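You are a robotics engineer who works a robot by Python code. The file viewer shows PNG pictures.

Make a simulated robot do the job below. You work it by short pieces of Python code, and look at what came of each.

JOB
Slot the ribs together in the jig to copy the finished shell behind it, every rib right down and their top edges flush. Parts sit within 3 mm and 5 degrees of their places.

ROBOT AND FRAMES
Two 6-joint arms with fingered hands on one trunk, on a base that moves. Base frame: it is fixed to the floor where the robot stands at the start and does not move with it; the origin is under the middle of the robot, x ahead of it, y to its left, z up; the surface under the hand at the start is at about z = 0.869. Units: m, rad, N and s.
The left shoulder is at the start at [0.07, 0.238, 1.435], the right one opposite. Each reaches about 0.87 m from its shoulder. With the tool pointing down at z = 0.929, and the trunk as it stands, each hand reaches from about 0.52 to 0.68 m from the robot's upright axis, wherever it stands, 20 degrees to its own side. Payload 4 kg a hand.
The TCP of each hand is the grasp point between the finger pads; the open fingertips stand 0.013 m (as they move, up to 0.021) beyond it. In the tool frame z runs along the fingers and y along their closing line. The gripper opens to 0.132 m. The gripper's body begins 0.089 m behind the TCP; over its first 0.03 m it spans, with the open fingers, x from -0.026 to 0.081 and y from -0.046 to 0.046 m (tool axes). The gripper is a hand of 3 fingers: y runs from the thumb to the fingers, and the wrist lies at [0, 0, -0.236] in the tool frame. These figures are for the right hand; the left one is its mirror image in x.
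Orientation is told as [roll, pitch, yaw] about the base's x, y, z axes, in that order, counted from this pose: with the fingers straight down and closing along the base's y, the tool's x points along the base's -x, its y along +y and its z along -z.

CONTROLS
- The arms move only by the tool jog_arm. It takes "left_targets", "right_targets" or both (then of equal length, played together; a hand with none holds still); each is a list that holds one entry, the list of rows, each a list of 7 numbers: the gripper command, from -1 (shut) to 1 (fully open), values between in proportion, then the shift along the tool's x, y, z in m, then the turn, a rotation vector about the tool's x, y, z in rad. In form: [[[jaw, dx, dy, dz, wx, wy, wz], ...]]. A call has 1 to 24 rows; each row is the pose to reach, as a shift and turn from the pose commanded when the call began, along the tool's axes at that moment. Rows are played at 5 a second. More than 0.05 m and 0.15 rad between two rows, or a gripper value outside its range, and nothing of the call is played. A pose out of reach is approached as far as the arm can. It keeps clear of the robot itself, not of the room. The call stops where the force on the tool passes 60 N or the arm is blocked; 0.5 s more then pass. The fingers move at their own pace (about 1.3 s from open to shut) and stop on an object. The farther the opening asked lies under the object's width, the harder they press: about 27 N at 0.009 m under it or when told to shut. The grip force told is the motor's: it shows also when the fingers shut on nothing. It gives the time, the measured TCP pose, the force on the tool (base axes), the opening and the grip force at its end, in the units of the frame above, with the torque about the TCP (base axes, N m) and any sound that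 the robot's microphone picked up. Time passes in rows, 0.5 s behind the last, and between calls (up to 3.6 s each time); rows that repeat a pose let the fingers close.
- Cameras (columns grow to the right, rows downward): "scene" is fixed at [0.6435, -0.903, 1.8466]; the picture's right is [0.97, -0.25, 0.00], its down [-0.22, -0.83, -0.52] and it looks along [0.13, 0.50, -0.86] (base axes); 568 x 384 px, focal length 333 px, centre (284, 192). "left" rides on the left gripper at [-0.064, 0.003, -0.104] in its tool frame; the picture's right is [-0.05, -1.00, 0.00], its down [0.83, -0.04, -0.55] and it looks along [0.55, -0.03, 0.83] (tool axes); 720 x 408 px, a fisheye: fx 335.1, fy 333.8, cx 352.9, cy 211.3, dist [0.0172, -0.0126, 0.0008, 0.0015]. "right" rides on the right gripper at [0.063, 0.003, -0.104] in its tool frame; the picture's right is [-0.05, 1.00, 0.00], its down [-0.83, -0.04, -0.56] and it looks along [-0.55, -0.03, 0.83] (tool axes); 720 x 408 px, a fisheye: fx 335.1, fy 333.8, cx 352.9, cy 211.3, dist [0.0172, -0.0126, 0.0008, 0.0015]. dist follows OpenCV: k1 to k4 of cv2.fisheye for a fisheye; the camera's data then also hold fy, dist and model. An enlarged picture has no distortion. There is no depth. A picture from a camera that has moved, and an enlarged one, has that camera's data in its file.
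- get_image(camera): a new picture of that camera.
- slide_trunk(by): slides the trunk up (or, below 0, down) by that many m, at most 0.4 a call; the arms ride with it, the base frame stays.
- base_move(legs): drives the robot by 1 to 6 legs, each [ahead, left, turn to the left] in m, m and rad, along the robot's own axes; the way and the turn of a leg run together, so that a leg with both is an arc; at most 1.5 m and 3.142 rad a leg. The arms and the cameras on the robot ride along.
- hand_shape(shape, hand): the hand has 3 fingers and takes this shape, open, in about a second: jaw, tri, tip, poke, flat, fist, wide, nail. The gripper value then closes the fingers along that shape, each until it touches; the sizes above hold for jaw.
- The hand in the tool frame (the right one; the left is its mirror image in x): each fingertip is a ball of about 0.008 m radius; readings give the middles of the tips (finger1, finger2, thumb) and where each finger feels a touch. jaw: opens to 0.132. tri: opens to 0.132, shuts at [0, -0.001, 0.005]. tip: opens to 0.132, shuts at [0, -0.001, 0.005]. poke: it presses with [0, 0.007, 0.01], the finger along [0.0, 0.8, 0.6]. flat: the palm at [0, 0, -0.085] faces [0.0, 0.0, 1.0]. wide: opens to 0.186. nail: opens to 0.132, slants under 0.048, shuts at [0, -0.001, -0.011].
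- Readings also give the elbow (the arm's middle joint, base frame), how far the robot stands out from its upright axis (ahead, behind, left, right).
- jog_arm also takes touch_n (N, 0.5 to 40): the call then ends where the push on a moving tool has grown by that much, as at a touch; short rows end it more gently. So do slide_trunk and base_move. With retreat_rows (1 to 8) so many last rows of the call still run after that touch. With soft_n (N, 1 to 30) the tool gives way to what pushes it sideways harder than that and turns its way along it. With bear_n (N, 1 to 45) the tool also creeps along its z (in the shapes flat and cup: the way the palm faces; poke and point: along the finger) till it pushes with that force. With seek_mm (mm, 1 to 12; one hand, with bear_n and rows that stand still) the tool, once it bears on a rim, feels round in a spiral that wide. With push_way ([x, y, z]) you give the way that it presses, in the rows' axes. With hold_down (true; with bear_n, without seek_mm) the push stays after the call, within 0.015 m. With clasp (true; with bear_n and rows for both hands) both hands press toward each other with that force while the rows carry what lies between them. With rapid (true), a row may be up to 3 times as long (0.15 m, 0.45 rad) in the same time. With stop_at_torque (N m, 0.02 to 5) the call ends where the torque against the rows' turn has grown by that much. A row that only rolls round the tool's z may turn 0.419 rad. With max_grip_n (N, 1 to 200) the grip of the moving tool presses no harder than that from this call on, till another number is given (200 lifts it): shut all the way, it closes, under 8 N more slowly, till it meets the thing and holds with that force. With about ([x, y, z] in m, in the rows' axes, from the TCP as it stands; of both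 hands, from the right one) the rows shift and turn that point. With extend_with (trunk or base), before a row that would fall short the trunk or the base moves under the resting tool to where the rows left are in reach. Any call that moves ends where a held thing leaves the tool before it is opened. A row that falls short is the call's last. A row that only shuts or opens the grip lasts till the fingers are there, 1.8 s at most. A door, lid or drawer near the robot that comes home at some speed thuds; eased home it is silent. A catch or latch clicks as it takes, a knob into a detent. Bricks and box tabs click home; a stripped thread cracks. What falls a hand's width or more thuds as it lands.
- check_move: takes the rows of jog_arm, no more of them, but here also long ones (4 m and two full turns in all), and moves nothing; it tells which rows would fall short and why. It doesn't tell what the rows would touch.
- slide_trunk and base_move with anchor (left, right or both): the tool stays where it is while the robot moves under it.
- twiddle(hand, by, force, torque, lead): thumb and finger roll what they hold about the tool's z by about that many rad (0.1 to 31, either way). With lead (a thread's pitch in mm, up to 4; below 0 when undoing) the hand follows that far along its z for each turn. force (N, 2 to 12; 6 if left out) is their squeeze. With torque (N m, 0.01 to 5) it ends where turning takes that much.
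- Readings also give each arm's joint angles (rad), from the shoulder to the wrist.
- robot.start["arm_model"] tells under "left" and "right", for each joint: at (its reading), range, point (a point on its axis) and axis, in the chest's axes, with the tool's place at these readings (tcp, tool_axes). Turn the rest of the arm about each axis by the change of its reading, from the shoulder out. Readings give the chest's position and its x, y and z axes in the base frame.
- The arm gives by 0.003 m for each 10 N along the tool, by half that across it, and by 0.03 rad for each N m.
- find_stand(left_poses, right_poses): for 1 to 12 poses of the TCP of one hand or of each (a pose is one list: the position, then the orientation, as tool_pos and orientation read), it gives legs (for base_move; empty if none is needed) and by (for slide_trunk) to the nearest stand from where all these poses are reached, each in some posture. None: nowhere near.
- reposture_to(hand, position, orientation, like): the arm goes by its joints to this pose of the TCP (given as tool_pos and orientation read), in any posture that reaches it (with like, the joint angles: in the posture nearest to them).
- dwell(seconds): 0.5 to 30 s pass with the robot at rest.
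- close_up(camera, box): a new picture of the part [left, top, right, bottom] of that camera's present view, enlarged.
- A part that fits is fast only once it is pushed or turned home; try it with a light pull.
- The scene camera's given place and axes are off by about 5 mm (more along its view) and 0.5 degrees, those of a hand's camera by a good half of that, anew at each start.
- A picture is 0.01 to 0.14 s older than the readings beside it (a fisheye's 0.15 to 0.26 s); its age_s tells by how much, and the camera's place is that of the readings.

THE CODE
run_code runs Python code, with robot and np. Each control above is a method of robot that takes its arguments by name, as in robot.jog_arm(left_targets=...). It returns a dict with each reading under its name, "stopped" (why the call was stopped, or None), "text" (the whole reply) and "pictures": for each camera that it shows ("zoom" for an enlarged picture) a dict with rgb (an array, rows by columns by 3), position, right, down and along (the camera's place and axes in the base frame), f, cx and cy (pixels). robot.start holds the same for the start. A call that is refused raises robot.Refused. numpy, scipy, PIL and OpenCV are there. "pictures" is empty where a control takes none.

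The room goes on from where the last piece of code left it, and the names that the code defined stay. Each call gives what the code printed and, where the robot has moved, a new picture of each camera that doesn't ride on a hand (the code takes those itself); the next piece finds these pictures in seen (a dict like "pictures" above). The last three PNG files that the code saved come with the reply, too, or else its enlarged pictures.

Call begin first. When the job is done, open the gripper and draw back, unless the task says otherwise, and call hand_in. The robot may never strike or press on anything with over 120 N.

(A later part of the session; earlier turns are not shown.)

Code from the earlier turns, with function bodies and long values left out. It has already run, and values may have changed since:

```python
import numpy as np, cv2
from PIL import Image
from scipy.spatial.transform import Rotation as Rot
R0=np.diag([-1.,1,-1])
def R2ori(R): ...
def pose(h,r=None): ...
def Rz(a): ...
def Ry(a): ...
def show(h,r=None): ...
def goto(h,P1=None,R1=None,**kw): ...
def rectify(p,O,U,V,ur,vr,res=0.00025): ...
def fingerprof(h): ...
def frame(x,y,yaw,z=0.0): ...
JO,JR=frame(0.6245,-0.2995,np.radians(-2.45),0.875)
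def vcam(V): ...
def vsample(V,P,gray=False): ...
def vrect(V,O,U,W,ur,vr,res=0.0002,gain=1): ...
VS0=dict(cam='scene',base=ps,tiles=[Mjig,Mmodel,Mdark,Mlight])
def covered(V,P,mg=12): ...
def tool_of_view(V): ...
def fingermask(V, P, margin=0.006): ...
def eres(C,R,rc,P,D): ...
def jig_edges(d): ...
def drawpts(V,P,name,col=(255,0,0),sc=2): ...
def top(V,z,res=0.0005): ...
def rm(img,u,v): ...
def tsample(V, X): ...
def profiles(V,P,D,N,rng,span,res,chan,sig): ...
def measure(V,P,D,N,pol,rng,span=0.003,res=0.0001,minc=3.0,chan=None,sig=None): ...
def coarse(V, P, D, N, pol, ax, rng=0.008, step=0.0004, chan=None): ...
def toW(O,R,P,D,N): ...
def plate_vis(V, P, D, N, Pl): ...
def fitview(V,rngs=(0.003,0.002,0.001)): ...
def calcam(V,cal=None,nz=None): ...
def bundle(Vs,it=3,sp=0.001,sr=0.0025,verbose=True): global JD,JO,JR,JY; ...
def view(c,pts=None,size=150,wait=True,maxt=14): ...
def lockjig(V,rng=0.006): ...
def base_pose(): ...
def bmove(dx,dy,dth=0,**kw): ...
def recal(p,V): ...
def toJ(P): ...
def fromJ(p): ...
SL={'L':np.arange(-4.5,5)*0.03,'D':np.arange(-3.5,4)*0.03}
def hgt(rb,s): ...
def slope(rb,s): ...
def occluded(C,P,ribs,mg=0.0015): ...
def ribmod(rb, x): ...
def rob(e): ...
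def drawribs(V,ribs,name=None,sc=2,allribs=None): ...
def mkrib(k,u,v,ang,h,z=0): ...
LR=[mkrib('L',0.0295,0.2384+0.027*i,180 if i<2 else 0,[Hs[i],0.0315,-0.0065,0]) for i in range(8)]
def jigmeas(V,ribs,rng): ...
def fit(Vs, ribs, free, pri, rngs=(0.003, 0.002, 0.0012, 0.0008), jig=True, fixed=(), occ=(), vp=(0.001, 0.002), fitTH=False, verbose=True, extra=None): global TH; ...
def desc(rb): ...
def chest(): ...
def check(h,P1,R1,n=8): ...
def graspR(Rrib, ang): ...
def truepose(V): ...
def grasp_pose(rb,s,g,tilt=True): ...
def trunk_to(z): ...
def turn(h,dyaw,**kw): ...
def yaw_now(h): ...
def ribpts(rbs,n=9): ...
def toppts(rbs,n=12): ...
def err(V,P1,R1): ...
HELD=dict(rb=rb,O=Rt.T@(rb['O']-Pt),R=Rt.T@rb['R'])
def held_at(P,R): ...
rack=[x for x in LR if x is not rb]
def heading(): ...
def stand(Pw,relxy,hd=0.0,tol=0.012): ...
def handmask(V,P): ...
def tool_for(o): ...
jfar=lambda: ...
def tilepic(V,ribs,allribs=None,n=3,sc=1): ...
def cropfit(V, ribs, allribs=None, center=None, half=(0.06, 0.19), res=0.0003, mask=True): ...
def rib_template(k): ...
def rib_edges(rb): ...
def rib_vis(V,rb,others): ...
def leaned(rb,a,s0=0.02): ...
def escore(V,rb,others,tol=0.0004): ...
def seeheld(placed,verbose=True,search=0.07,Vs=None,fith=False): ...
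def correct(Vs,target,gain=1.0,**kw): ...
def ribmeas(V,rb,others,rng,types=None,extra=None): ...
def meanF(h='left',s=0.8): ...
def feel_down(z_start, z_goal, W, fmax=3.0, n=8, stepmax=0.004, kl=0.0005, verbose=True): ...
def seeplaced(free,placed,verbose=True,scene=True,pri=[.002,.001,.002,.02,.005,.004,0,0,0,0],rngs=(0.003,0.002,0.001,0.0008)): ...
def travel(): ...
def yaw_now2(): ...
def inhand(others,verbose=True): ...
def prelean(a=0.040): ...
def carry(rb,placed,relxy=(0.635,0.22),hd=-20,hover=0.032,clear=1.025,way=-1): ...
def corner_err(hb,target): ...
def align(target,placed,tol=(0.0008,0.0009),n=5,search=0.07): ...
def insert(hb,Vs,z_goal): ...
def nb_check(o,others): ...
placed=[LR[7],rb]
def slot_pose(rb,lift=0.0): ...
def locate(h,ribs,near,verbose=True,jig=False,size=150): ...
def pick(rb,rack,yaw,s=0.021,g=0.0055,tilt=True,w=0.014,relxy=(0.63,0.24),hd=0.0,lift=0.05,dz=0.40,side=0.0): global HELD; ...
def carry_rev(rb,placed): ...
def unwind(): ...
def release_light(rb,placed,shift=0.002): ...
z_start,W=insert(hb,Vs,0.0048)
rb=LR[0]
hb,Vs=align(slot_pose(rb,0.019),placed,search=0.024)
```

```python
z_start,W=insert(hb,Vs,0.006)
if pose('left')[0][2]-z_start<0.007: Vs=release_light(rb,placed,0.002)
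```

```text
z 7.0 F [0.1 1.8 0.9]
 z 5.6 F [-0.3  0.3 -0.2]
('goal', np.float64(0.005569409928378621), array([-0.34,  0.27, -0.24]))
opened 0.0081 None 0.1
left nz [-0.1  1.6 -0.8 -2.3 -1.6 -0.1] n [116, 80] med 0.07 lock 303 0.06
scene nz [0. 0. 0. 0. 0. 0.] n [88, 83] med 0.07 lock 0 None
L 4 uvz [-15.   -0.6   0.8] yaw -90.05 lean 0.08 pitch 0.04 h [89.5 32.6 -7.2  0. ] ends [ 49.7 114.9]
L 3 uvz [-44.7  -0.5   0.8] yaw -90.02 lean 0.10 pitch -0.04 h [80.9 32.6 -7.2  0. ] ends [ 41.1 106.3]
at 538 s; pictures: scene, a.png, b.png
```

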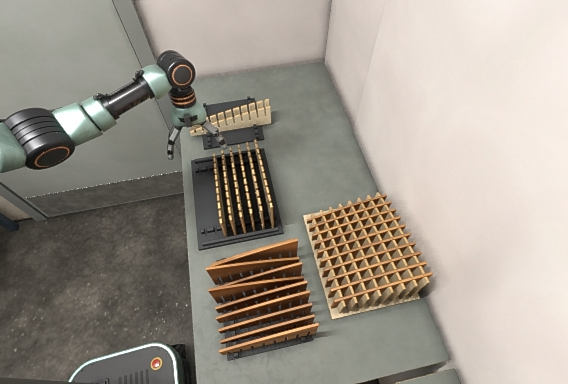

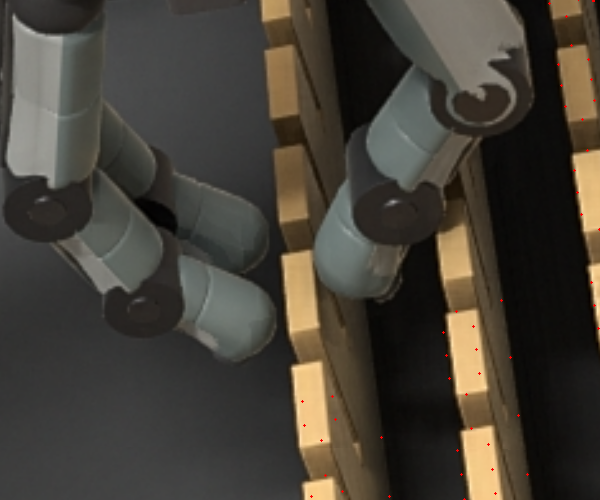

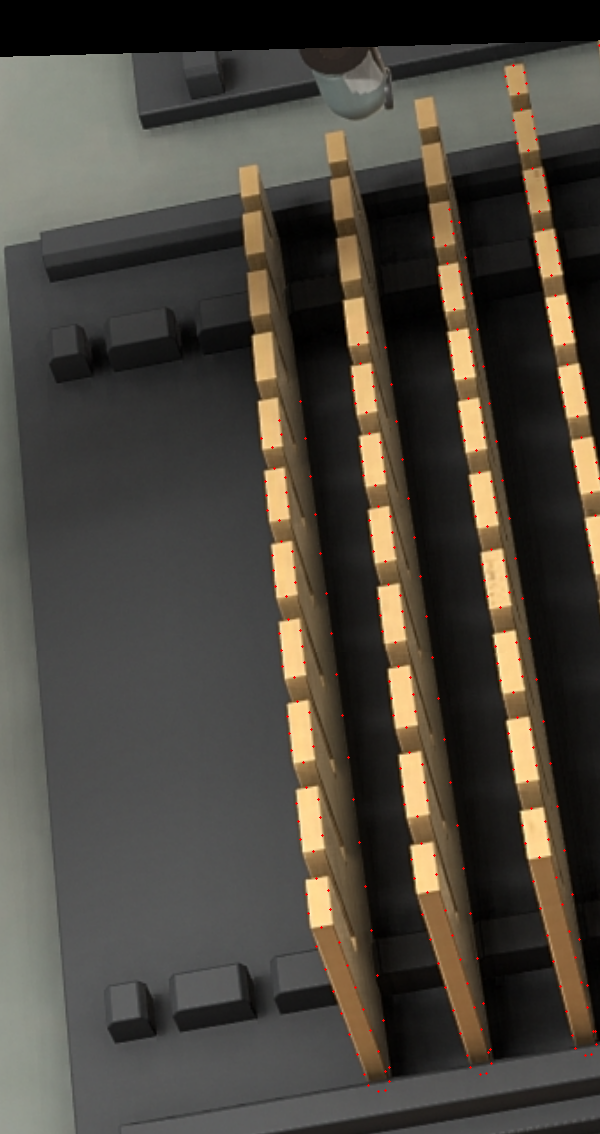

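```python
unwind(); rb=LR[3]
hb,V=pick(rb,rack,-182.7,g=0.005,s=0.021,w=0.013,side=-0.0007)
assert HELD['g']>0.003
prelean(0.045); carry(rb,placed)
hb,Vs=seeheld(placed); correct(Vs,slot_pose(rb,0.019))
hb,Vs=align(slot_pose(rb,0.019),placed,search=0.024)
Image.fromarray(cropfit(Vs[1],[hb]+placed,half=(0.09,0.17),res=0.0003)).save('b.png')
```

```text
base [0.0631, -0.2198, -0.013] chest [0.0686, -0.2222, 1.4896] stop None
left nz [-0.   1.4  0.9  0.6 -0.1 -0.4] n [] med None lock 77 0.03
hover err [-0.6 -2.3  0.3] [1.5 2.8 2.2]
hover err [-1.3  0.8  0.5] [ 1.9 -7.5 -6.6]
left nz [ 0.8 -0.7  1.  -0.2 -0.9 -0.8] n [] med None lock 81 0.04
grasp err [-2.5  2.3 -1.1] [ 1.8 -7.4 -4.4] None
grasp err [ 1.8 -0.6  0.7] [ 2.4 -7.3 -6. ] None
grasp err [ 1.5 -0.7  0.5] [ 2.1 -7.4 -6.1] None
grasp err [-0.1  0.7 -2.1] [ 1.8 -7.5 -3.7] None
grip 0.0039 26.8 [[-0.0107, 0.0045, 0.0052], [0.0123, 0.0041, 0.0043], [0.0006, -0.0022, 0.0033]] [-0.16, -0.3, 0.16]
lifted 0.0039 27.2 [[-0.0108, 0.0042, 0.0043], [0.0121, 0.0041, 0.0039], [-0.0002, -0.0012, 0.0032]] [-0.02  0.07 -0.79]
left nz [-0.  0. -0. -0. -0.  0.] n [43] med 0.05 lock 0 None
in hand: s 21.6 depth 4.8 side 0.2 moved [ 0.4 -0.   2.2  0.   1.9 -5.1] sd [0.7 0.1 0.7 0.  5.  0.9]
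base [-0.1224, -0.2966, -0.355] chest [-0.1243, -0.2993, 1.491] stop None
joints [0.78, 0.058, 0.0, 0.988, 0.239, -1.761, -2.831]
left nz [-1.   1.9 -0.1 -2.4 -0.5 -1.9] n [47] med 0.01 lock 341 0.08
scene nz [0. 0. 0. 0. 0. 0.] n [61] med 0.1 lock 0 None
lean search -0.018 score 4.95 median 2.93
uvz [-77.2   2.1  33. ] yaw -90.32 lean -1.36 pitch 0.04 h [71.5 32.6 -7.2  0. ] ends [31.7 96.9]
change in hand [ 0.1  0.3 -0.6] [-20.4   0.2  -1.5] sd [0.25 0.1  0.39 2.25 3.39 0.72 0.  ]
left nz [ 0.9  0.6  0.6 -1.  -2.5 -0.3] n [23] med 0.04 lock 310 0.08
scene nz [0. 0. 0. 0. 0. 0.] n [56] med 0.36 lock 0 None
lean search 0.004 score 2.37 median 2.22
uvz [-68.9  -1.6  19.5] yaw -89.76 lean 0.28 pitch -0.05 h [71.5 32.6 -7.2  0. ] ends [31.7 96.9]
change in hand [0.2 3.1 0.3] [3.  3.9 1.5] sd [0.6  0.12 0.63 2.71 6.91 0.89 0.  ]
 foot errors (s,t,z) low end [ 1.8  5.5 -0. ] tall end [ 1.8  6.7 -0.3] top t [5.3 6.3]
 foot errors (s,t,z) low end [-2.5  0.8 -1. ] tall end [-2.6 -1.6  1.9] top t [ 1.2 -0.4]
 foot errors (s,t,z) low end [-0.9 -0.7 -0.9] tall end [-0.9 -0.2 -1. ] top t [-0.7  0.1]
 foot errors (s,t,z) low end [ 0.6 -0.4 -1.4] tall end [ 0.6 -0.3 -1.1] top t [-0.4 -0.3]
at 592 s; pictures: scene, b.png
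```

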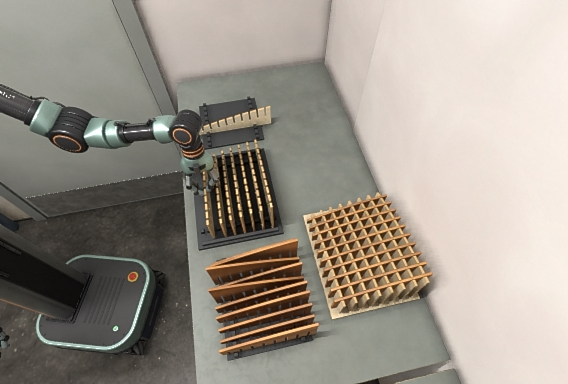

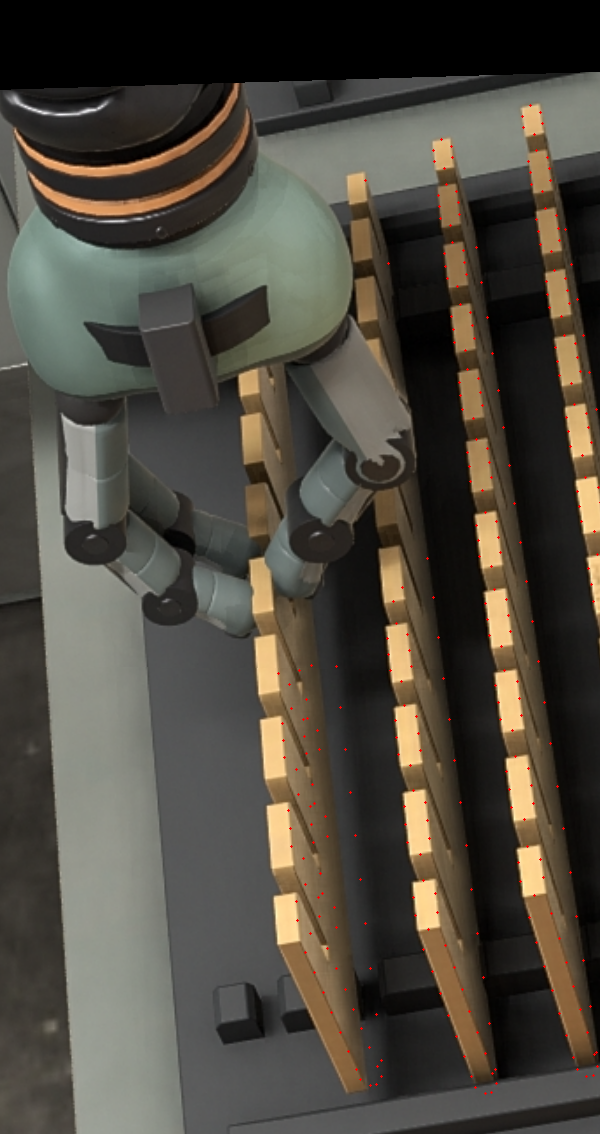

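```python
def recenter():
    hb=held_at(np.zeros(3),np.eye(3)); q=hb['R'].T@(np.array([0,0.0006,0.0045])-hb['O']); HELD['O']=HELD['O']+hb['R'][:,1]*q[1]; return q[1]
def seeheld(placed,verbose=True,search=0.07,Vs=None,fith=False):
    hb=held_at(*pose('left'))
    if Vs is None:
        V1=view('left',np.vstack([toppts([hb]),jfar()]),maxt=7); Vs=[V1,view('scene',np.vstack([ribpts([hb])]),wait=False)]
    V1=Vs[0]; V1['nz']=np.zeros(6); H0=(HELD['O'].copy(),HELD['R'].copy())
    d=recenter()
    if abs(d)<0.0015: HELD['O']=H0[0].copy()
    hb=held_at(*truepose(V1))
    fit([V1],[hb],[hb],[.002,.001,.002,0,.01,.01,0,0,0,0],jig=False,rngs=(0.0025,0.0015,0.0008),verbose=False,vp=(1e-6,1e-6))
    P,R=truepose(V1); HELD['O']=R.T@(hb['O']-P); HELD['R']=R.T@hb['R']
    fit([V1],placed+[hb],[],np.zeros((0,10)),fixed=placed,rngs=(0.004,0.003,0.002,0.0012,0.0008),verbose=False,vp=(0.0015,0.003))
    hb=held_at(*truepose(V1))
    aa=np.arange(-search,search+1e-9,0.004); sc=np.array([escore(Vs[1],leaned(hb,a),placed) for a in aa])
    hb=leaned(hb,aa[sc.argmax()])
    X,sd=fit(Vs,placed+[hb],[hb],[.002,.002,.002,.015,.01,.01,0.001 if fith else 0,0,0,0],fixed=placed,rngs=(0.0015,0.001,0.0008),extra=handmask,verbose=verbose,vp=(0.0015,0.003))
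    P,R=truepose(V1); HELD['O']=R.T@(hb['O']-P); HELD['R']=R.T@hb['R']
    q=[ribmeas(V,hb,placed,0.001,extra=handmask) for V in Vs]; nn=[len(a[0]) for a in q]; md=[np.median(np.abs(a[2]))*1000 for a in q]
    ch=H0[1].T@(HELD['O']-H0[0])*1000,Rot.from_matrix(H0[1].T@HELD['R']).as_rotvec()*1000
    good=nn[0]>=30 and md[0]<0.15 and md[1]<0.25 and np.abs(V1['nz'][:3]).max()<0.004
    if verbose or not good:
        print('lean search %.3f score %.2f median %.2f'%(aa[sc.argmax()],sc.max(),np.median(sc))); print(desc(hb))
        print('change in hand',np.round(ch[0],1),np.round(ch[1],1),'n',nn,'med',np.round(md,2),'nz',np.round(V1['nz']*1000,1))
    globals()['LAST']=(hb,Vs)
    assert good,'doubtful fit'
    return hb,Vs
hb,Vs=seeheld(placed)
Image.fromarray(cropfit(Vs[1],[hb]+placed,half=(0.09,0.17),res=0.0003)).save('b.png'); drawribs(Vs[0],[hb]+placed,'a.png');
```

```text
left nz [-0.5  0.9 -0.2 -1.2 -1.8 -1.6] n [46] med 0.01 lock 304 0.08
scene nz [0. 0. 0. 0. 0. 0.] n [68] med 0.11 lock 0 None
lean search 0.006 score 4.55 median 3.08
uvz [-80.8  -1.7  19.7] yaw -89.87 lean 0.42 pitch -0.25 h [71.5 32.6 -7.2  0. ] ends [31.7 96.9]
change in hand [ 1.3 -5.5  1.3] [8.5 5.5 1.9] n [46, 68] med [0.01 0.11] nz [-0.5  0.9 -0.2 -1.2 -1.8 -1.6]
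at 593 s; pictures: scene, b.png, a.png
```

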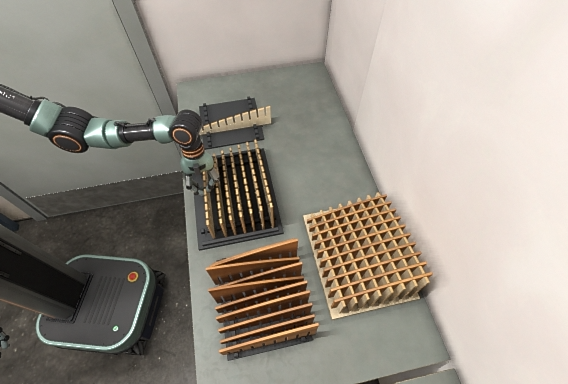

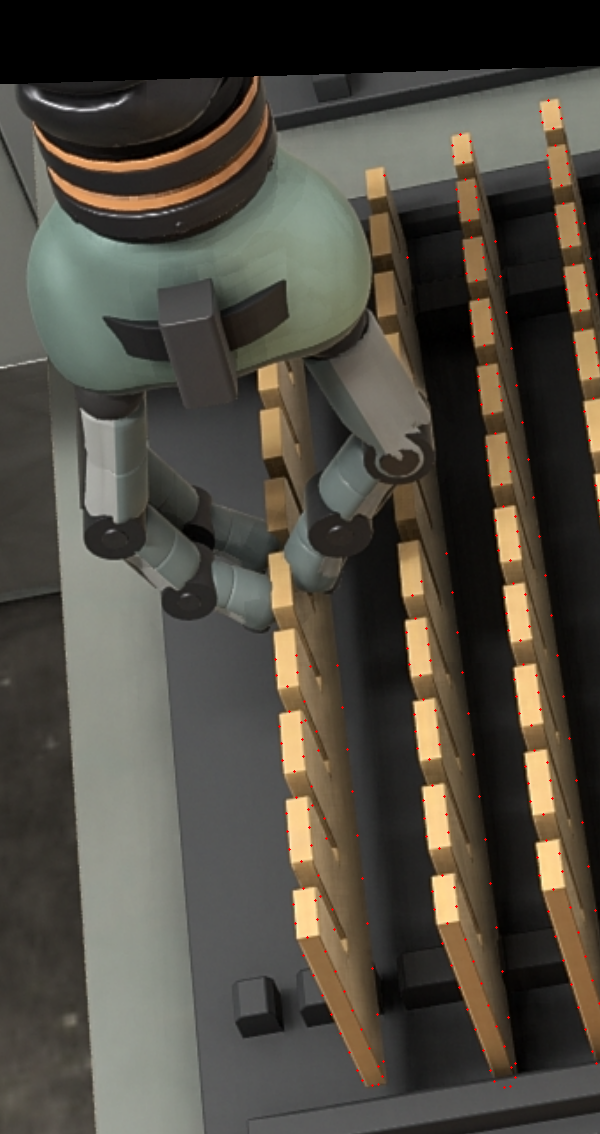

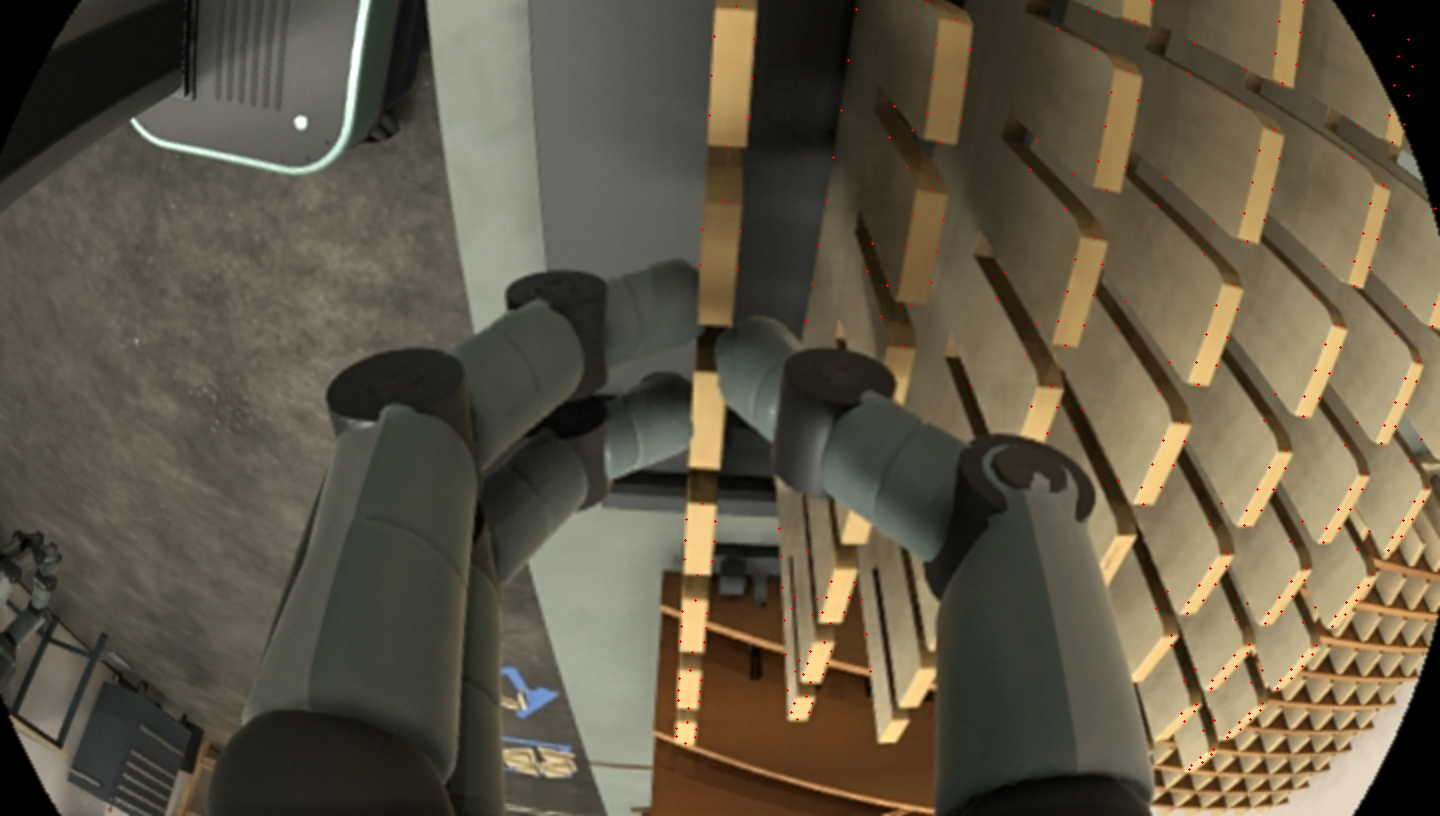

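```python
VB=-0.0001
correct(Vs,slot_pose(rb,0.019),0.9)
hb,Vs=align(slot_pose(rb,0.019),placed,search=0.024)
e=corner_err(hb,slot_pose(rb,0.019)); assert np.abs(e[[0,2],:2]).max()<0.0014
z_start,W=insert(hb,Vs,0.0058)
if pose('left')[0][2]-z_start<0.0068: Vs=release_light(rb,placed,0.002)
```

```text
left nz [-0.1  2.  -0.1 -1.7 -2.7 -1.6] n [44] med 0.02 lock 307 0.08
scene nz [0. 0. 0. 0. 0. 0.] n [65] med 0.08 lock 0 None
lean search -0.004 score 4.46 median 3.99
uvz [-75.2  -0.3  19.5] yaw -89.85 lean 0.52 pitch -0.18 h [71.5 32.6 -7.2  0. ] ends [31.7 96.9]
change in hand [ 1.  -1.3 -2.6] [ 0.8 -0.7  0.3] n [44, 67] med [0.02 0.07] nz [-0.1  2.  -0.1 -1.7 -2.7 -1.6]
 foot errors (s,t,z) low end [ 0.2 -0.6  0.3] tall end [ 0.2  0.2 -0.7] top t [-0.9 -0.7]
 z 5.1 F [ 0.   0.1 -0.1]
('goal', np.float64(0.005104487901751331), array([ 0.03,  0.14, -0.07]))
opened 0.0106 None 0.2
left nz [-0.1  1.9 -0.3 -0.1 -2.1 -0.9] n [113, 78] med 0.05 lock 473 0.06
scene nz [0. 0. 0. 0. 0. 0.] n [94, 114] med 0.09 lock 0 None
L 3 uvz [-44.7  -0.4   0.9] yaw -90.01 lean 0.09 pitch -0.01 h [80.9 32.6 -7.2  0. ] ends [ 41.1 106.3]
L 2 uvz [-74.9   0.6   0.8] yaw -90.04 lean 0.09 pitch -0.05 h [71.5 32.6 -7.2  0. ] ends [31.7 96.9]
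at 607 s; pictures: scene, a.png, b.png
```

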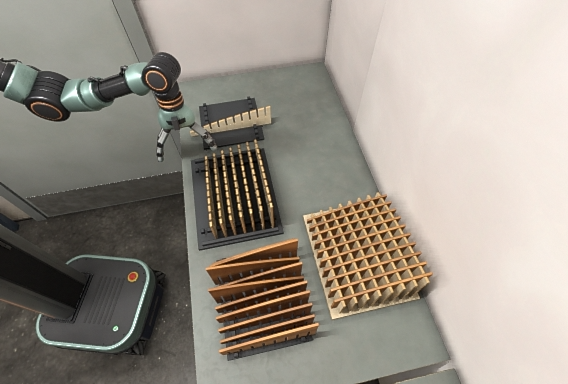

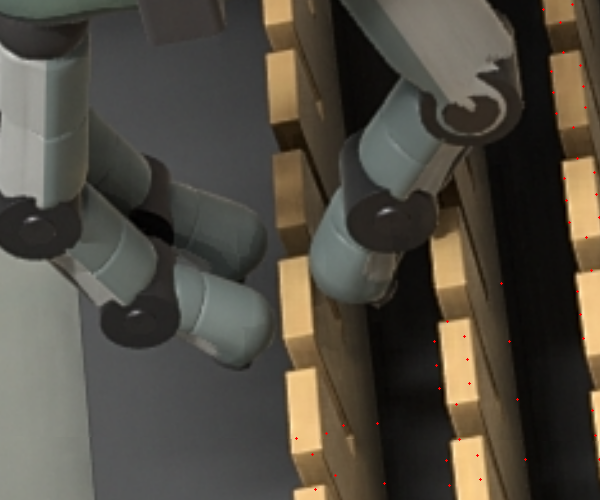

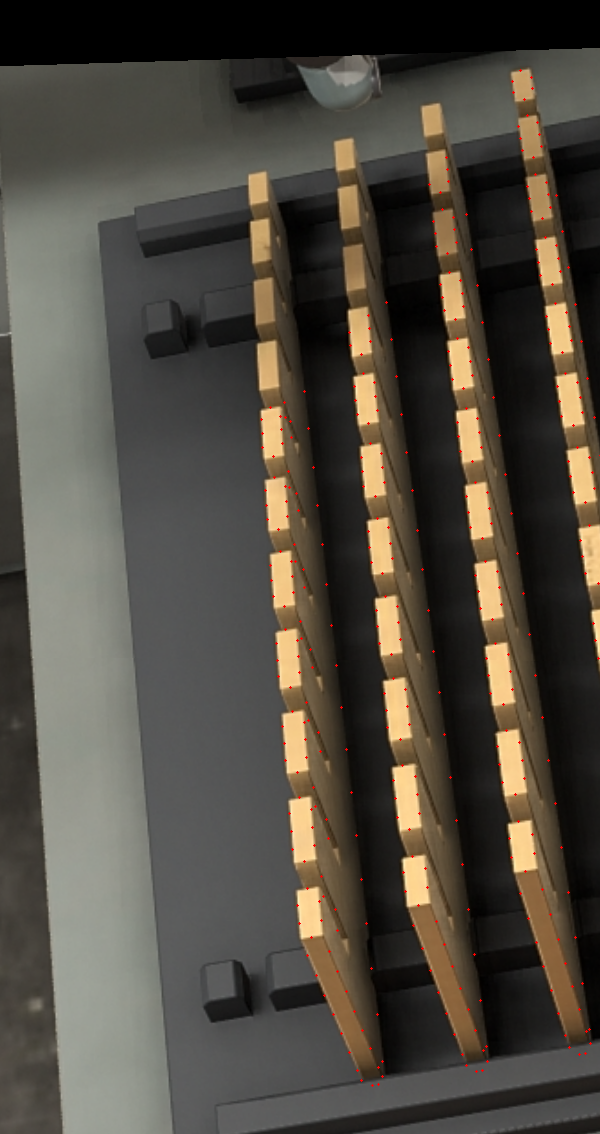

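```python
unwind(); rb=LR[2]
tmp=rack+placed[:3]
hb,V=pick(rb,tmp,-182.7,g=0.0048,s=0.021); rack=[]
assert HELD['g']>0.003
prelean(0.04); carry(rb,placed)
hb,Vs=seeheld(placed); correct(Vs,slot_pose(rb,0.019))
hb,Vs=align(slot_pose(rb,0.019),placed,search=0.024)
Image.fromarray(cropfit(Vs[1],[hb]+placed,half=(0.09,0.17),res=0.0003)).save('b.png')
```

```text
base [0.0584, -0.239, 0.001] chest [0.0642, -0.2352, 1.4892] stop None
left nz [-0.5  1.6  0.5  2.8  0.4  0.6] n [] med None lock 175 0.09
hover err [ 0.5 -1.7  0.7] [-4.8 -1.5 -4.5]
hover err [-0.2  1.4 -0.9] [ 1.7 -3.3  5.8]
left nz [-0.3  0.6  0.5  3.4  0.8  0.5] n [] med None lock 164 0.1
grasp err [ 1.1  0.5 -0.4] [ 2.3 -4.3  3.1] None
grip 0.0028 27.1 [[-0.011, 0.0031, 0.0052], [0.0111, 0.003, 0.0052], [0.0003, -0.0027, 0.0028]] [-0.07, -0.08, 0.04]
lifted 0.0028 27.1 [[-0.0109, 0.0032, 0.0055], [0.0121, 0.0028, 0.0047], [-0.0003, -0.0036, 0.0037]] [-0.16  0.09 -0.76]
left nz [ 0.  0. -0. -0. -0.  0.] n [42] med 0.06 lock 0 None
in hand: s 21.9 depth 5.6 side -0.3 moved [-1.2 -0.1  1.4  0.   4.4 -9.9] sd [0.7 0.1 0.7 0.  4.9 0.9]
base [-0.154, -0.2946, -0.359] chest [-0.153, -0.2954, 1.4893] stop None
joints [0.773, 0.063, 0.0, 1.0, 0.248, -1.751, -2.82]
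left nz [-0.2  1.  -0.  -2.6 -2.1 -1.1] n [52] med 0.01 lock 377 0.09
scene nz [0. 0. 0. 0. 0. 0.] n [64] med 0.16 lock 0 None
lean search 0.002 score 4.79 median 3.20
uvz [-104.8   -0.5   31.4] yaw -89.12 lean 0.78 pitch 0.94 h [61.3 32.6 -7.2  0. ] ends [21.5 86.7]
change in hand [ 1.2  0.4 -2.3] [  8.  -12.    9.9] n [52, 65] med [0.01 0.16] nz [-0.2  1.  -0.  -2.6 -2.1 -1.1]
left nz [ 0.7  2.4 -0.2  0.2 -0.9 -2. ] n [58] med 0.03 lock 307 0.08
scene nz [0. 0. 0. 0. 0. 0.] n [63] med 0.12 lock 0 None
lean search 0.000 score 4.00 median 3.55
uvz [-105.6   -0.2   20. ] yaw -90.21 lean -0.23 pitch -0.35 h [61.3 32.6 -7.2  0. ] ends [21.5 86.7]
change in hand [ 2.2 -1.2  1.5] [-0.6 -3.3  1.6] n [58, 64] med [0.03 0.12] nz [ 0.7  2.4 -0.2  0.2 -0.9 -2. ]
 foot errors (s,t,z) low end [ 0.1 -0.   1.2] tall end [ 0.1 -1.2 -0.6] top t [ 0.1 -0.8]
 foot errors (s,t,z) low end [-0.4  1.  -0.4] tall end [-0.4 -0.   0.8] top t [ 0.9 -0.2]
 foot errors (s,t,z) low end [-0.1  0.9 -0.5] tall end [-0.1 -0.1  0.9] top t [ 0.9 -0.3]
 foot errors (s,t,z) low end [-0.5 -0.5  0.8] tall end [-0.5  1.2 -0.7] top t [-0.6  0.9]
 foot errors (s,t,z) low end [-0.6 -0.4  1.1] tall end [-0.6  0.5 -0.8] top t [-0.4  0.7]
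at 650 s; pictures: scene, b.png
```

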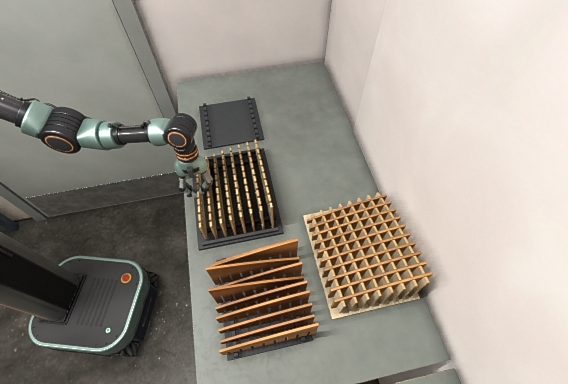

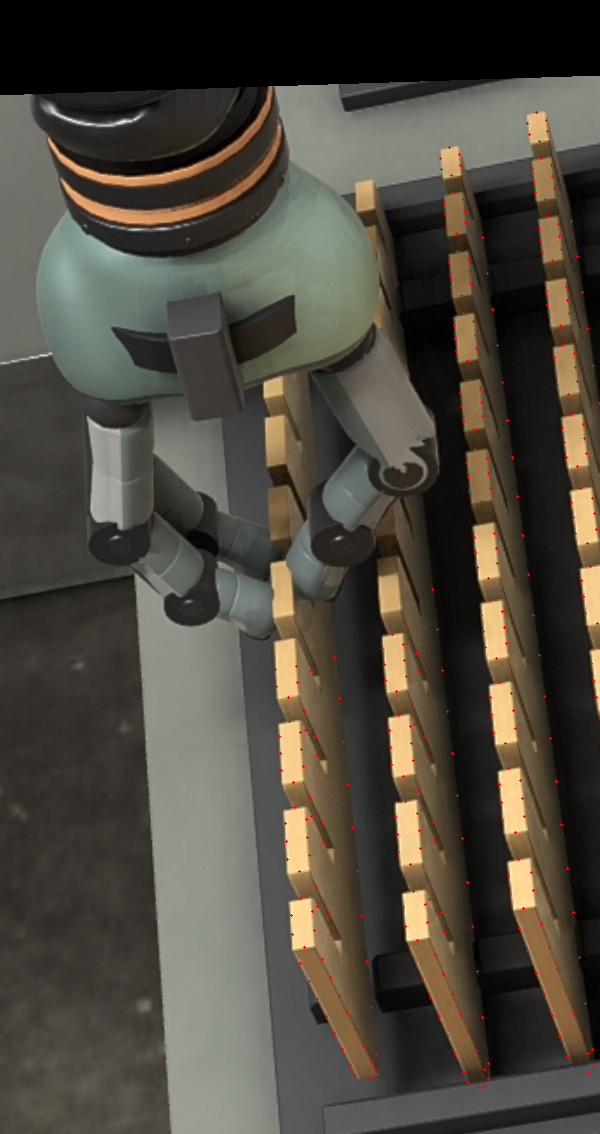

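```python
z_start,W=insert(hb,Vs,0.007)
if pose('left')[0][2]-z_start<0.008:
    Vs=release_light(rb,placed,0.002)
```

```text
z 7.5 F [0.1 0.1 0.2]
 z 7.6 F [-0.  -0.1  0.1]
 z 6.3 F [0.4 0.1 0.2]
('goal', np.float64(0.006345885757296332), array([0.36, 0.11, 0.21]))
opened 0.01 None 0.0
left nz [ 0.   2.   0.1 -3.1 -0.3 -0.6] n [110, 77] med 0.04 lock 411 0.09
scene nz [0. 0. 0. 0. 0. 0.] n [132, 115] med 0.1 lock 0 None
L 2 uvz [-74.9   0.6   0.7] yaw -90.04 lean 0.08 pitch 0.05 h [71.5 32.6 -7.2  0. ] ends [31.7 96.9]
L 1 uvz [-104.8    0.     0.7] yaw -90.04 lean 0.10 pitch -0.01 h [61.3 32.6 -7.2  0. ] ends [21.5 86.7]
at 666 s; pictures: scene, a.png, b.png
```

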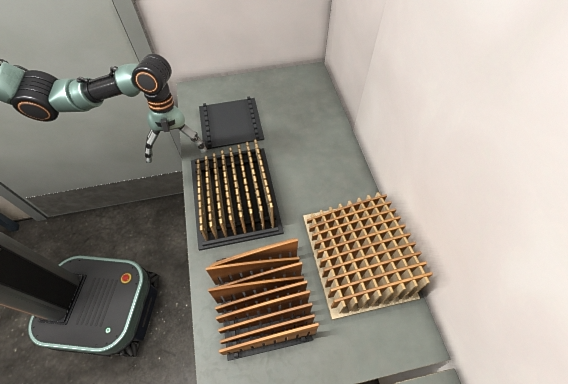

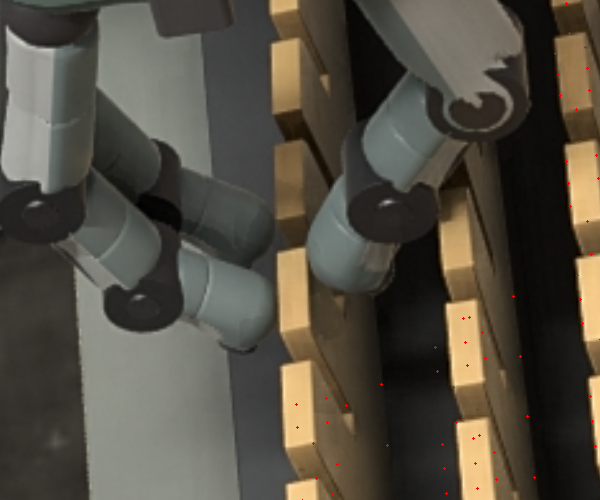

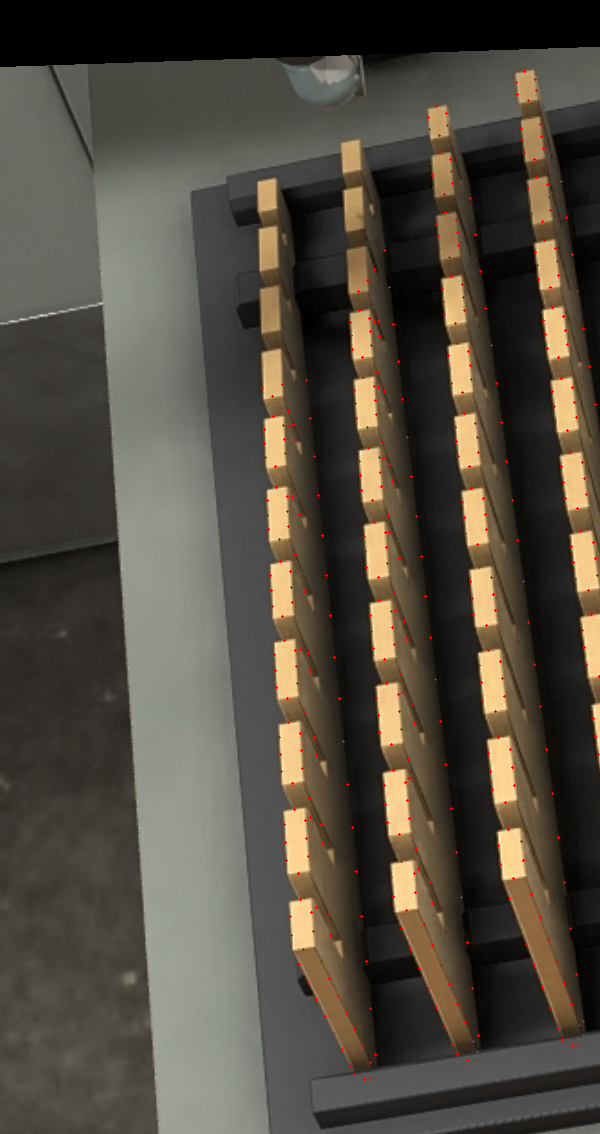

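```python
unwind(); c,Rc=chest(); h0=heading(); P,R=pose('left')
r=goto('left',c+Rz(h0)@[0.635,0.24,-0.375],Rz(R2ori(R)[2])@R0,g=1)
r=turn('left',np.radians(-2.7)-(yaw_now2()-h0)); show('left')
stand(fromJ([0.06,0,0]),(0.635,0.24),0.0)
r=goto('left',fromJ([0.06,0,0.225]),Ry(np.radians(-15))@JR@R0); show('left')
V1=view('left',np.vstack([toppts(placed),jfar()]),maxt=9); V2=view('scene',ribpts(placed),wait=False)
fit([V1,V2],placed,placed,[.001,.001,.001,.01,.003,.003,0,0,0,0],rngs=(0.002,0.001,0.0008),extra=handmask,vp=(0.0015,0.003))
for o in placed: print(o['n'],desc(o))
drawribs(V1,placed,'a.png')
Hs=np.array([o['h'][0] for o in sorted(placed,key=lambda o:o['n'])]); co=np.polyfit(SL['D']/0.125,Hs,2)[::-1]; print(co,np.polyval(co[::-1],SL['D']/0.125)-Hs)
def dark_h(n):
    s=(n-5.5)*0.03/0.155; return np.array([co[0]+0.0326*s-0.0072*s*s,co[1],co[2],0])
print([round(dark_h(n)[0]*1000,1) for n in range(1,11)])
slotD=[7,2,3,6,5,8,4,9,10,1]; revD=[5,7]
DR=[]
for i,n in enumerate(slotD):
    o=mkrib('D',0.0303,-0.4812+0.027*i,180 if i in revD else 0,dark_h(n),-0.0015); o['n']=n; DR.append(o)
Image.fromarray(cropfit(VS0,DR,center=fromJ([0.03,-0.36,0.06]),half=(0.17,0.17),res=0.0004,mask=False)).save('b.png')
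```

```text
left pos [ 0.5274 -0.2907  1.1152] ori [ 0.001  0.    -0.398] F [ 0.1  1.2 -0.2] T [-0.06  0.   -0.03] w 0.132 gf 0.1 stop None t 674.9
base [0.0462, -0.5319, -0.006] chest [0.054, -0.5335, 1.4884] stop None
left pos [ 0.6867 -0.2935  1.0947] ori [ 0.012 -0.263 -0.051] F [ 0.  -0.2 -0.2] T [-0.02 -0.02 -0.03] w 0.132 gf 0.1 stop None t 678.7
left nz [ 0.4  1.5  0.  -3.1 -0.3 -0.1] n [105, 102, 108, 111, 108, 116, 126, 122] med 0.04 lock 46 0.25
scene nz [0. 0. 0. 0. 0. 0.] n [63, 58, 46, 63, 70, 86, 146, 166] med 0.09 lock 0 None
8 uvz [104.9   0.6   0.7] yaw -90.01 lean 0.03 pitch 0.05 h [115.8  32.6  -7.2   0. ] ends [ 76.  141.2]
7 uvz [75.1 -0.5  0.6] yaw -90.13 lean 0.05 pitch 0.07 h [110.5  32.6  -7.2   0. ] ends [ 70.7 135.9]
6 uvz [45.  0.  1.] yaw -90.03 lean 0.01 pitch 0.01 h [104.3  32.6  -7.2   0. ] ends [ 64.5 129.7]
5 uvz [15.2 -0.3  0.8] yaw -90.02 lean 0.10 pitch 0.01 h [97.2 32.6 -7.2  0. ] ends [ 57.4 122.6]
4 uvz [-15.   -0.3   0.6] yaw -90.04 lean 0.12 pitch -0.01 h [89.5 32.6 -7.2  0. ] ends [ 49.7 114.9]
3 uvz [-44.8  -0.4   0.5] yaw -89.98 lean 0.13 pitch 0.03 h [80.9 32.6 -7.2  0. ] ends [ 41.1 106.3]
2 uvz [-75.    0.7   0.6] yaw -90.02 lean 0.10 pitch 0.02 h [71.5 32.6 -7.2  0. ] ends [31.7 96.9]
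1 uvz [-104.9    0.1    0.5] yaw -90.02 lean 0.10 pitch 0.03 h [61.3 32.6 -7.2  0. ] ends [21.5 86.7]
[ 0.0935  0.0325 -0.007 ] [ 0.     -0.     -0.     -0.      0.0001 -0.     -0.      0.    ]
[np.float64(59.6), np.float64(68.1), np.float64(76.0), np.float64(83.4), np.float64(90.3), np.float64(96.6), np.float64(102.3), np.float64(107.6), np.float64(112.3), np.float64(116.4)]
at 679 s; pictures: scene, a.png, b.png
```

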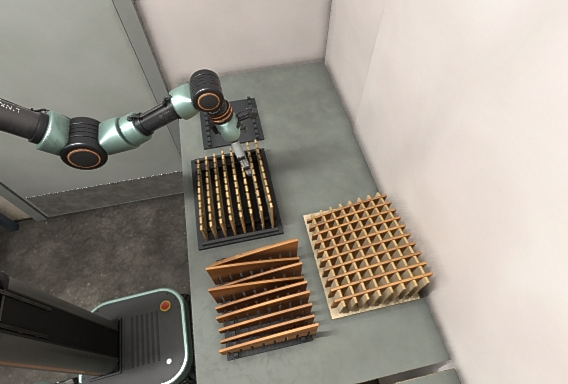

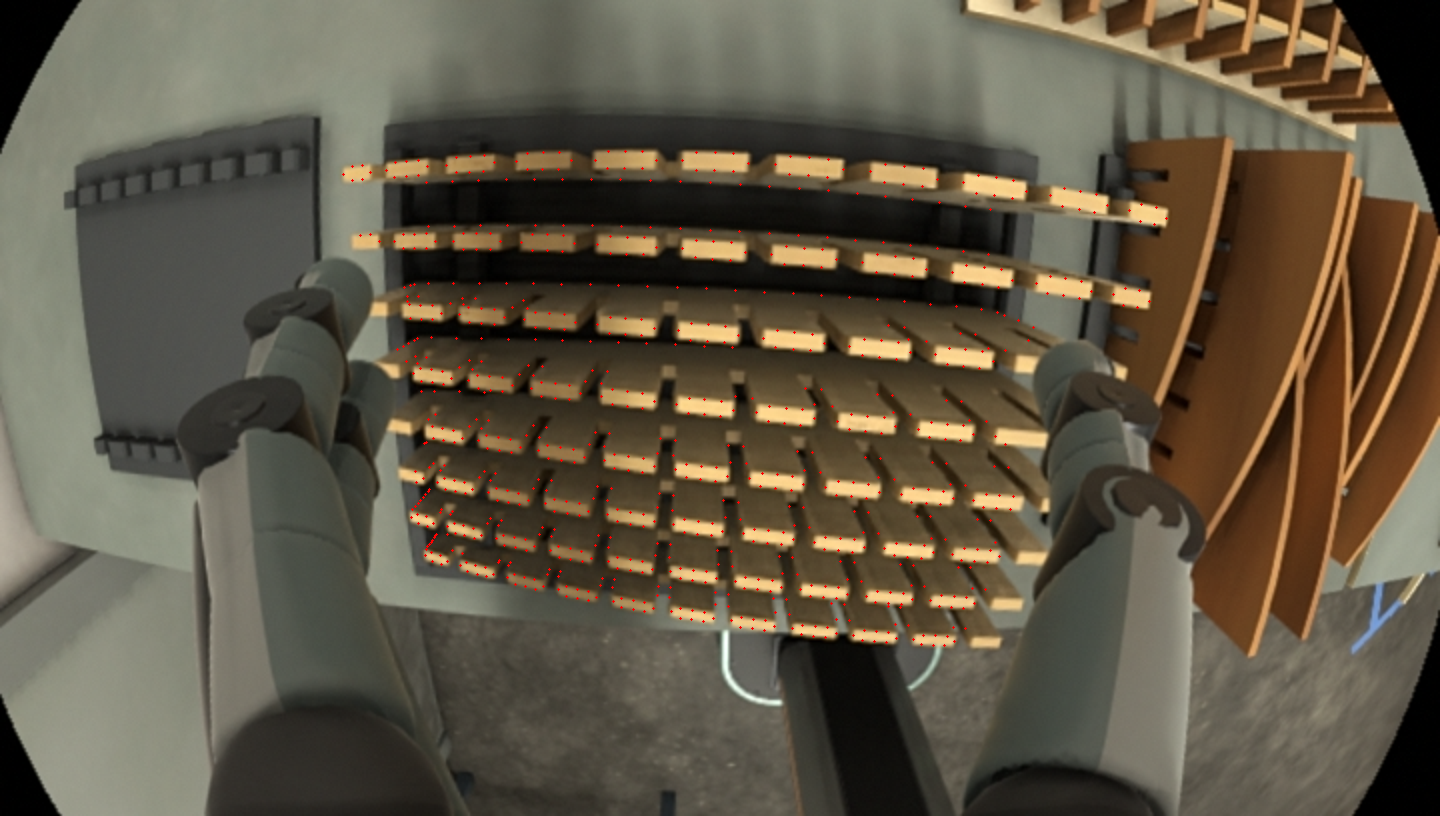

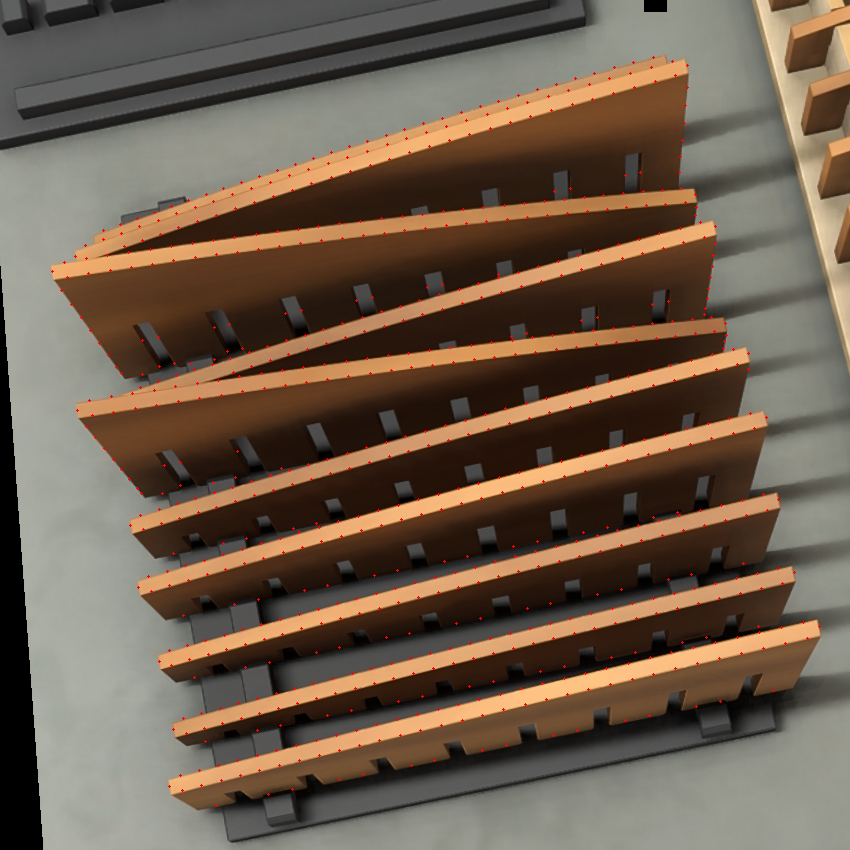

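```python
r=goto('left',pose('left')[0]+[0,0,0.02]); 
stand(fromJ([0.08,-0.36,0]),(0.635,0.24),0.0)
VD=[]
for p_,yaw,tilt in [([0.08,-0.36,0.225],-2.7,-15),([0.06,-0.44,0.225],-60,0),([0.06,-0.27,0.225],55,0)]:
    r=goto('left',fromJ(p_),Ry(np.radians(tilt))@Rz(np.radians(yaw))@R0); show('left')
    VD.append(view('left',ribpts(DR),size=170,maxt=9))
X,sd=fit(VD,DR,DR,[.002,.002,0,0,0,.005,.003,.001,.001,0],occ=placed,fixed=placed[:0],rngs=(0.003,0.002,0.001,0.0008))
for o in DR: print(o['n'],desc(o),'dh %.1f'%((o['h'][0]-dark_h(o['n'])[0])*1000))
Image.fromarray(np.vstack([drawribs(VD[0],DR),drawribs(VD[1],DR)])).save('a.png')
```

```text
base [0.0542, -0.8957, -0.01] chest [0.0559, -0.8934, 1.49] stop None
left pos [ 0.6919 -0.6548  1.0958] ori [ 0.012 -0.263 -0.052] F [-0.1 -0.4 -1.2] T [-0.01  0.01 -0.03] w 0.132 gf 0.0 stop None t 683.3
left pos [ 0.6657 -0.7335  1.0952] ori [-0.003  0.002 -1.048] F [-0.2  0.2 -0.5] T [0.03 0.01 0.  ] w 0.132 gf 0.0 stop None t 686.0
left pos [ 0.6741 -0.5653  1.0949] ori [-0.009 -0.002  0.961] F [-0.1  0.   0.3] T [-0.03 -0.02  0.  ] w 0.132 gf 0.2 stop None t 690.8
left nz [ 0.   0.7 -0.1 -0.2  1.4 -0.1] n [88, 98, 98, 91, 79, 79, 80, 104, 80, 0] med 0.05 lock 6 0.05
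left nz [ 1.3  0.5 -0.1 -2.2  2.7  0.6] n [56, 79, 92, 95, 73, 72, 31, 56, 30, 0] med 0.04 lock 22 0.12
left nz [-0.5 -0.   0.4 -0.6 -1.7 -0.6] n [60, 60, 57, 56, 45, 78, 60, 72, 101, 80] med 0.04 lock 3 0.11
7 uvz [  29.6 -481.5   -1.5] yaw 0.00 lean 0.00 pitch 0.00 h [102.2  32.5  -7.    0. ] ends [ 62.8 127.7] dh -0.1
2 uvz [  29.5 -454.6   -1.5] yaw -0.02 lean 0.00 pitch 0.00 h [68.  32.6 -7.   0. ] ends [28.5 93.6] dh -0.0
3 uvz [  29.6 -427.6   -1.5] yaw -0.03 lean 0.00 pitch 0.00 h [76.  32.6 -7.1  0. ] ends [ 36.3 101.5] dh -0.1
6 uvz [  29.6 -400.6   -1.5] yaw -0.03 lean 0.00 pitch 0.00 h [96.5 32.6 -7.1  0. ] ends [ 56.8 121.9] dh -0.1
5 uvz [  29.6 -373.6   -1.5] yaw -0.05 lean 0.00 pitch 0.00 h [90.2 32.6 -7.2  0. ] ends [ 50.4 115.6] dh -0.1
8 uvz [  29.7 -346.6   -1.5] yaw 179.95 lean 0.00 pitch 0.00 h [107.5  32.5  -7.1   0. ] ends [ 67.9 132.8] dh -0.1
4 uvz [  29.6 -319.7   -1.5] yaw -0.04 lean 0.00 pitch 0.00 h [83.2 32.7 -7.1  0. ] ends [ 43.4 108.8] dh -0.2
9 uvz [  29.5 -292.6   -1.5] yaw 179.93 lean 0.00 pitch 0.00 h [112.2  32.3  -7.    0. ] ends [ 72.8 137.5] dh -0.1
10 uvz [  29.8 -265.7   -1.5] yaw -0.12 lean 0.00 pitch 0.00 h [116.2  32.6  -7.1   0. ] ends [ 76.5 141.7] dh -0.2
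1 uvz [  29.9 -238.7   -1.5] yaw -0.13 lean 0.00 pitch 0.00 h [59.3 32.3 -7.2  0. ] ends [19.7 84.3] dh -0.4
at 691 s; pictures: scene, a.png
```

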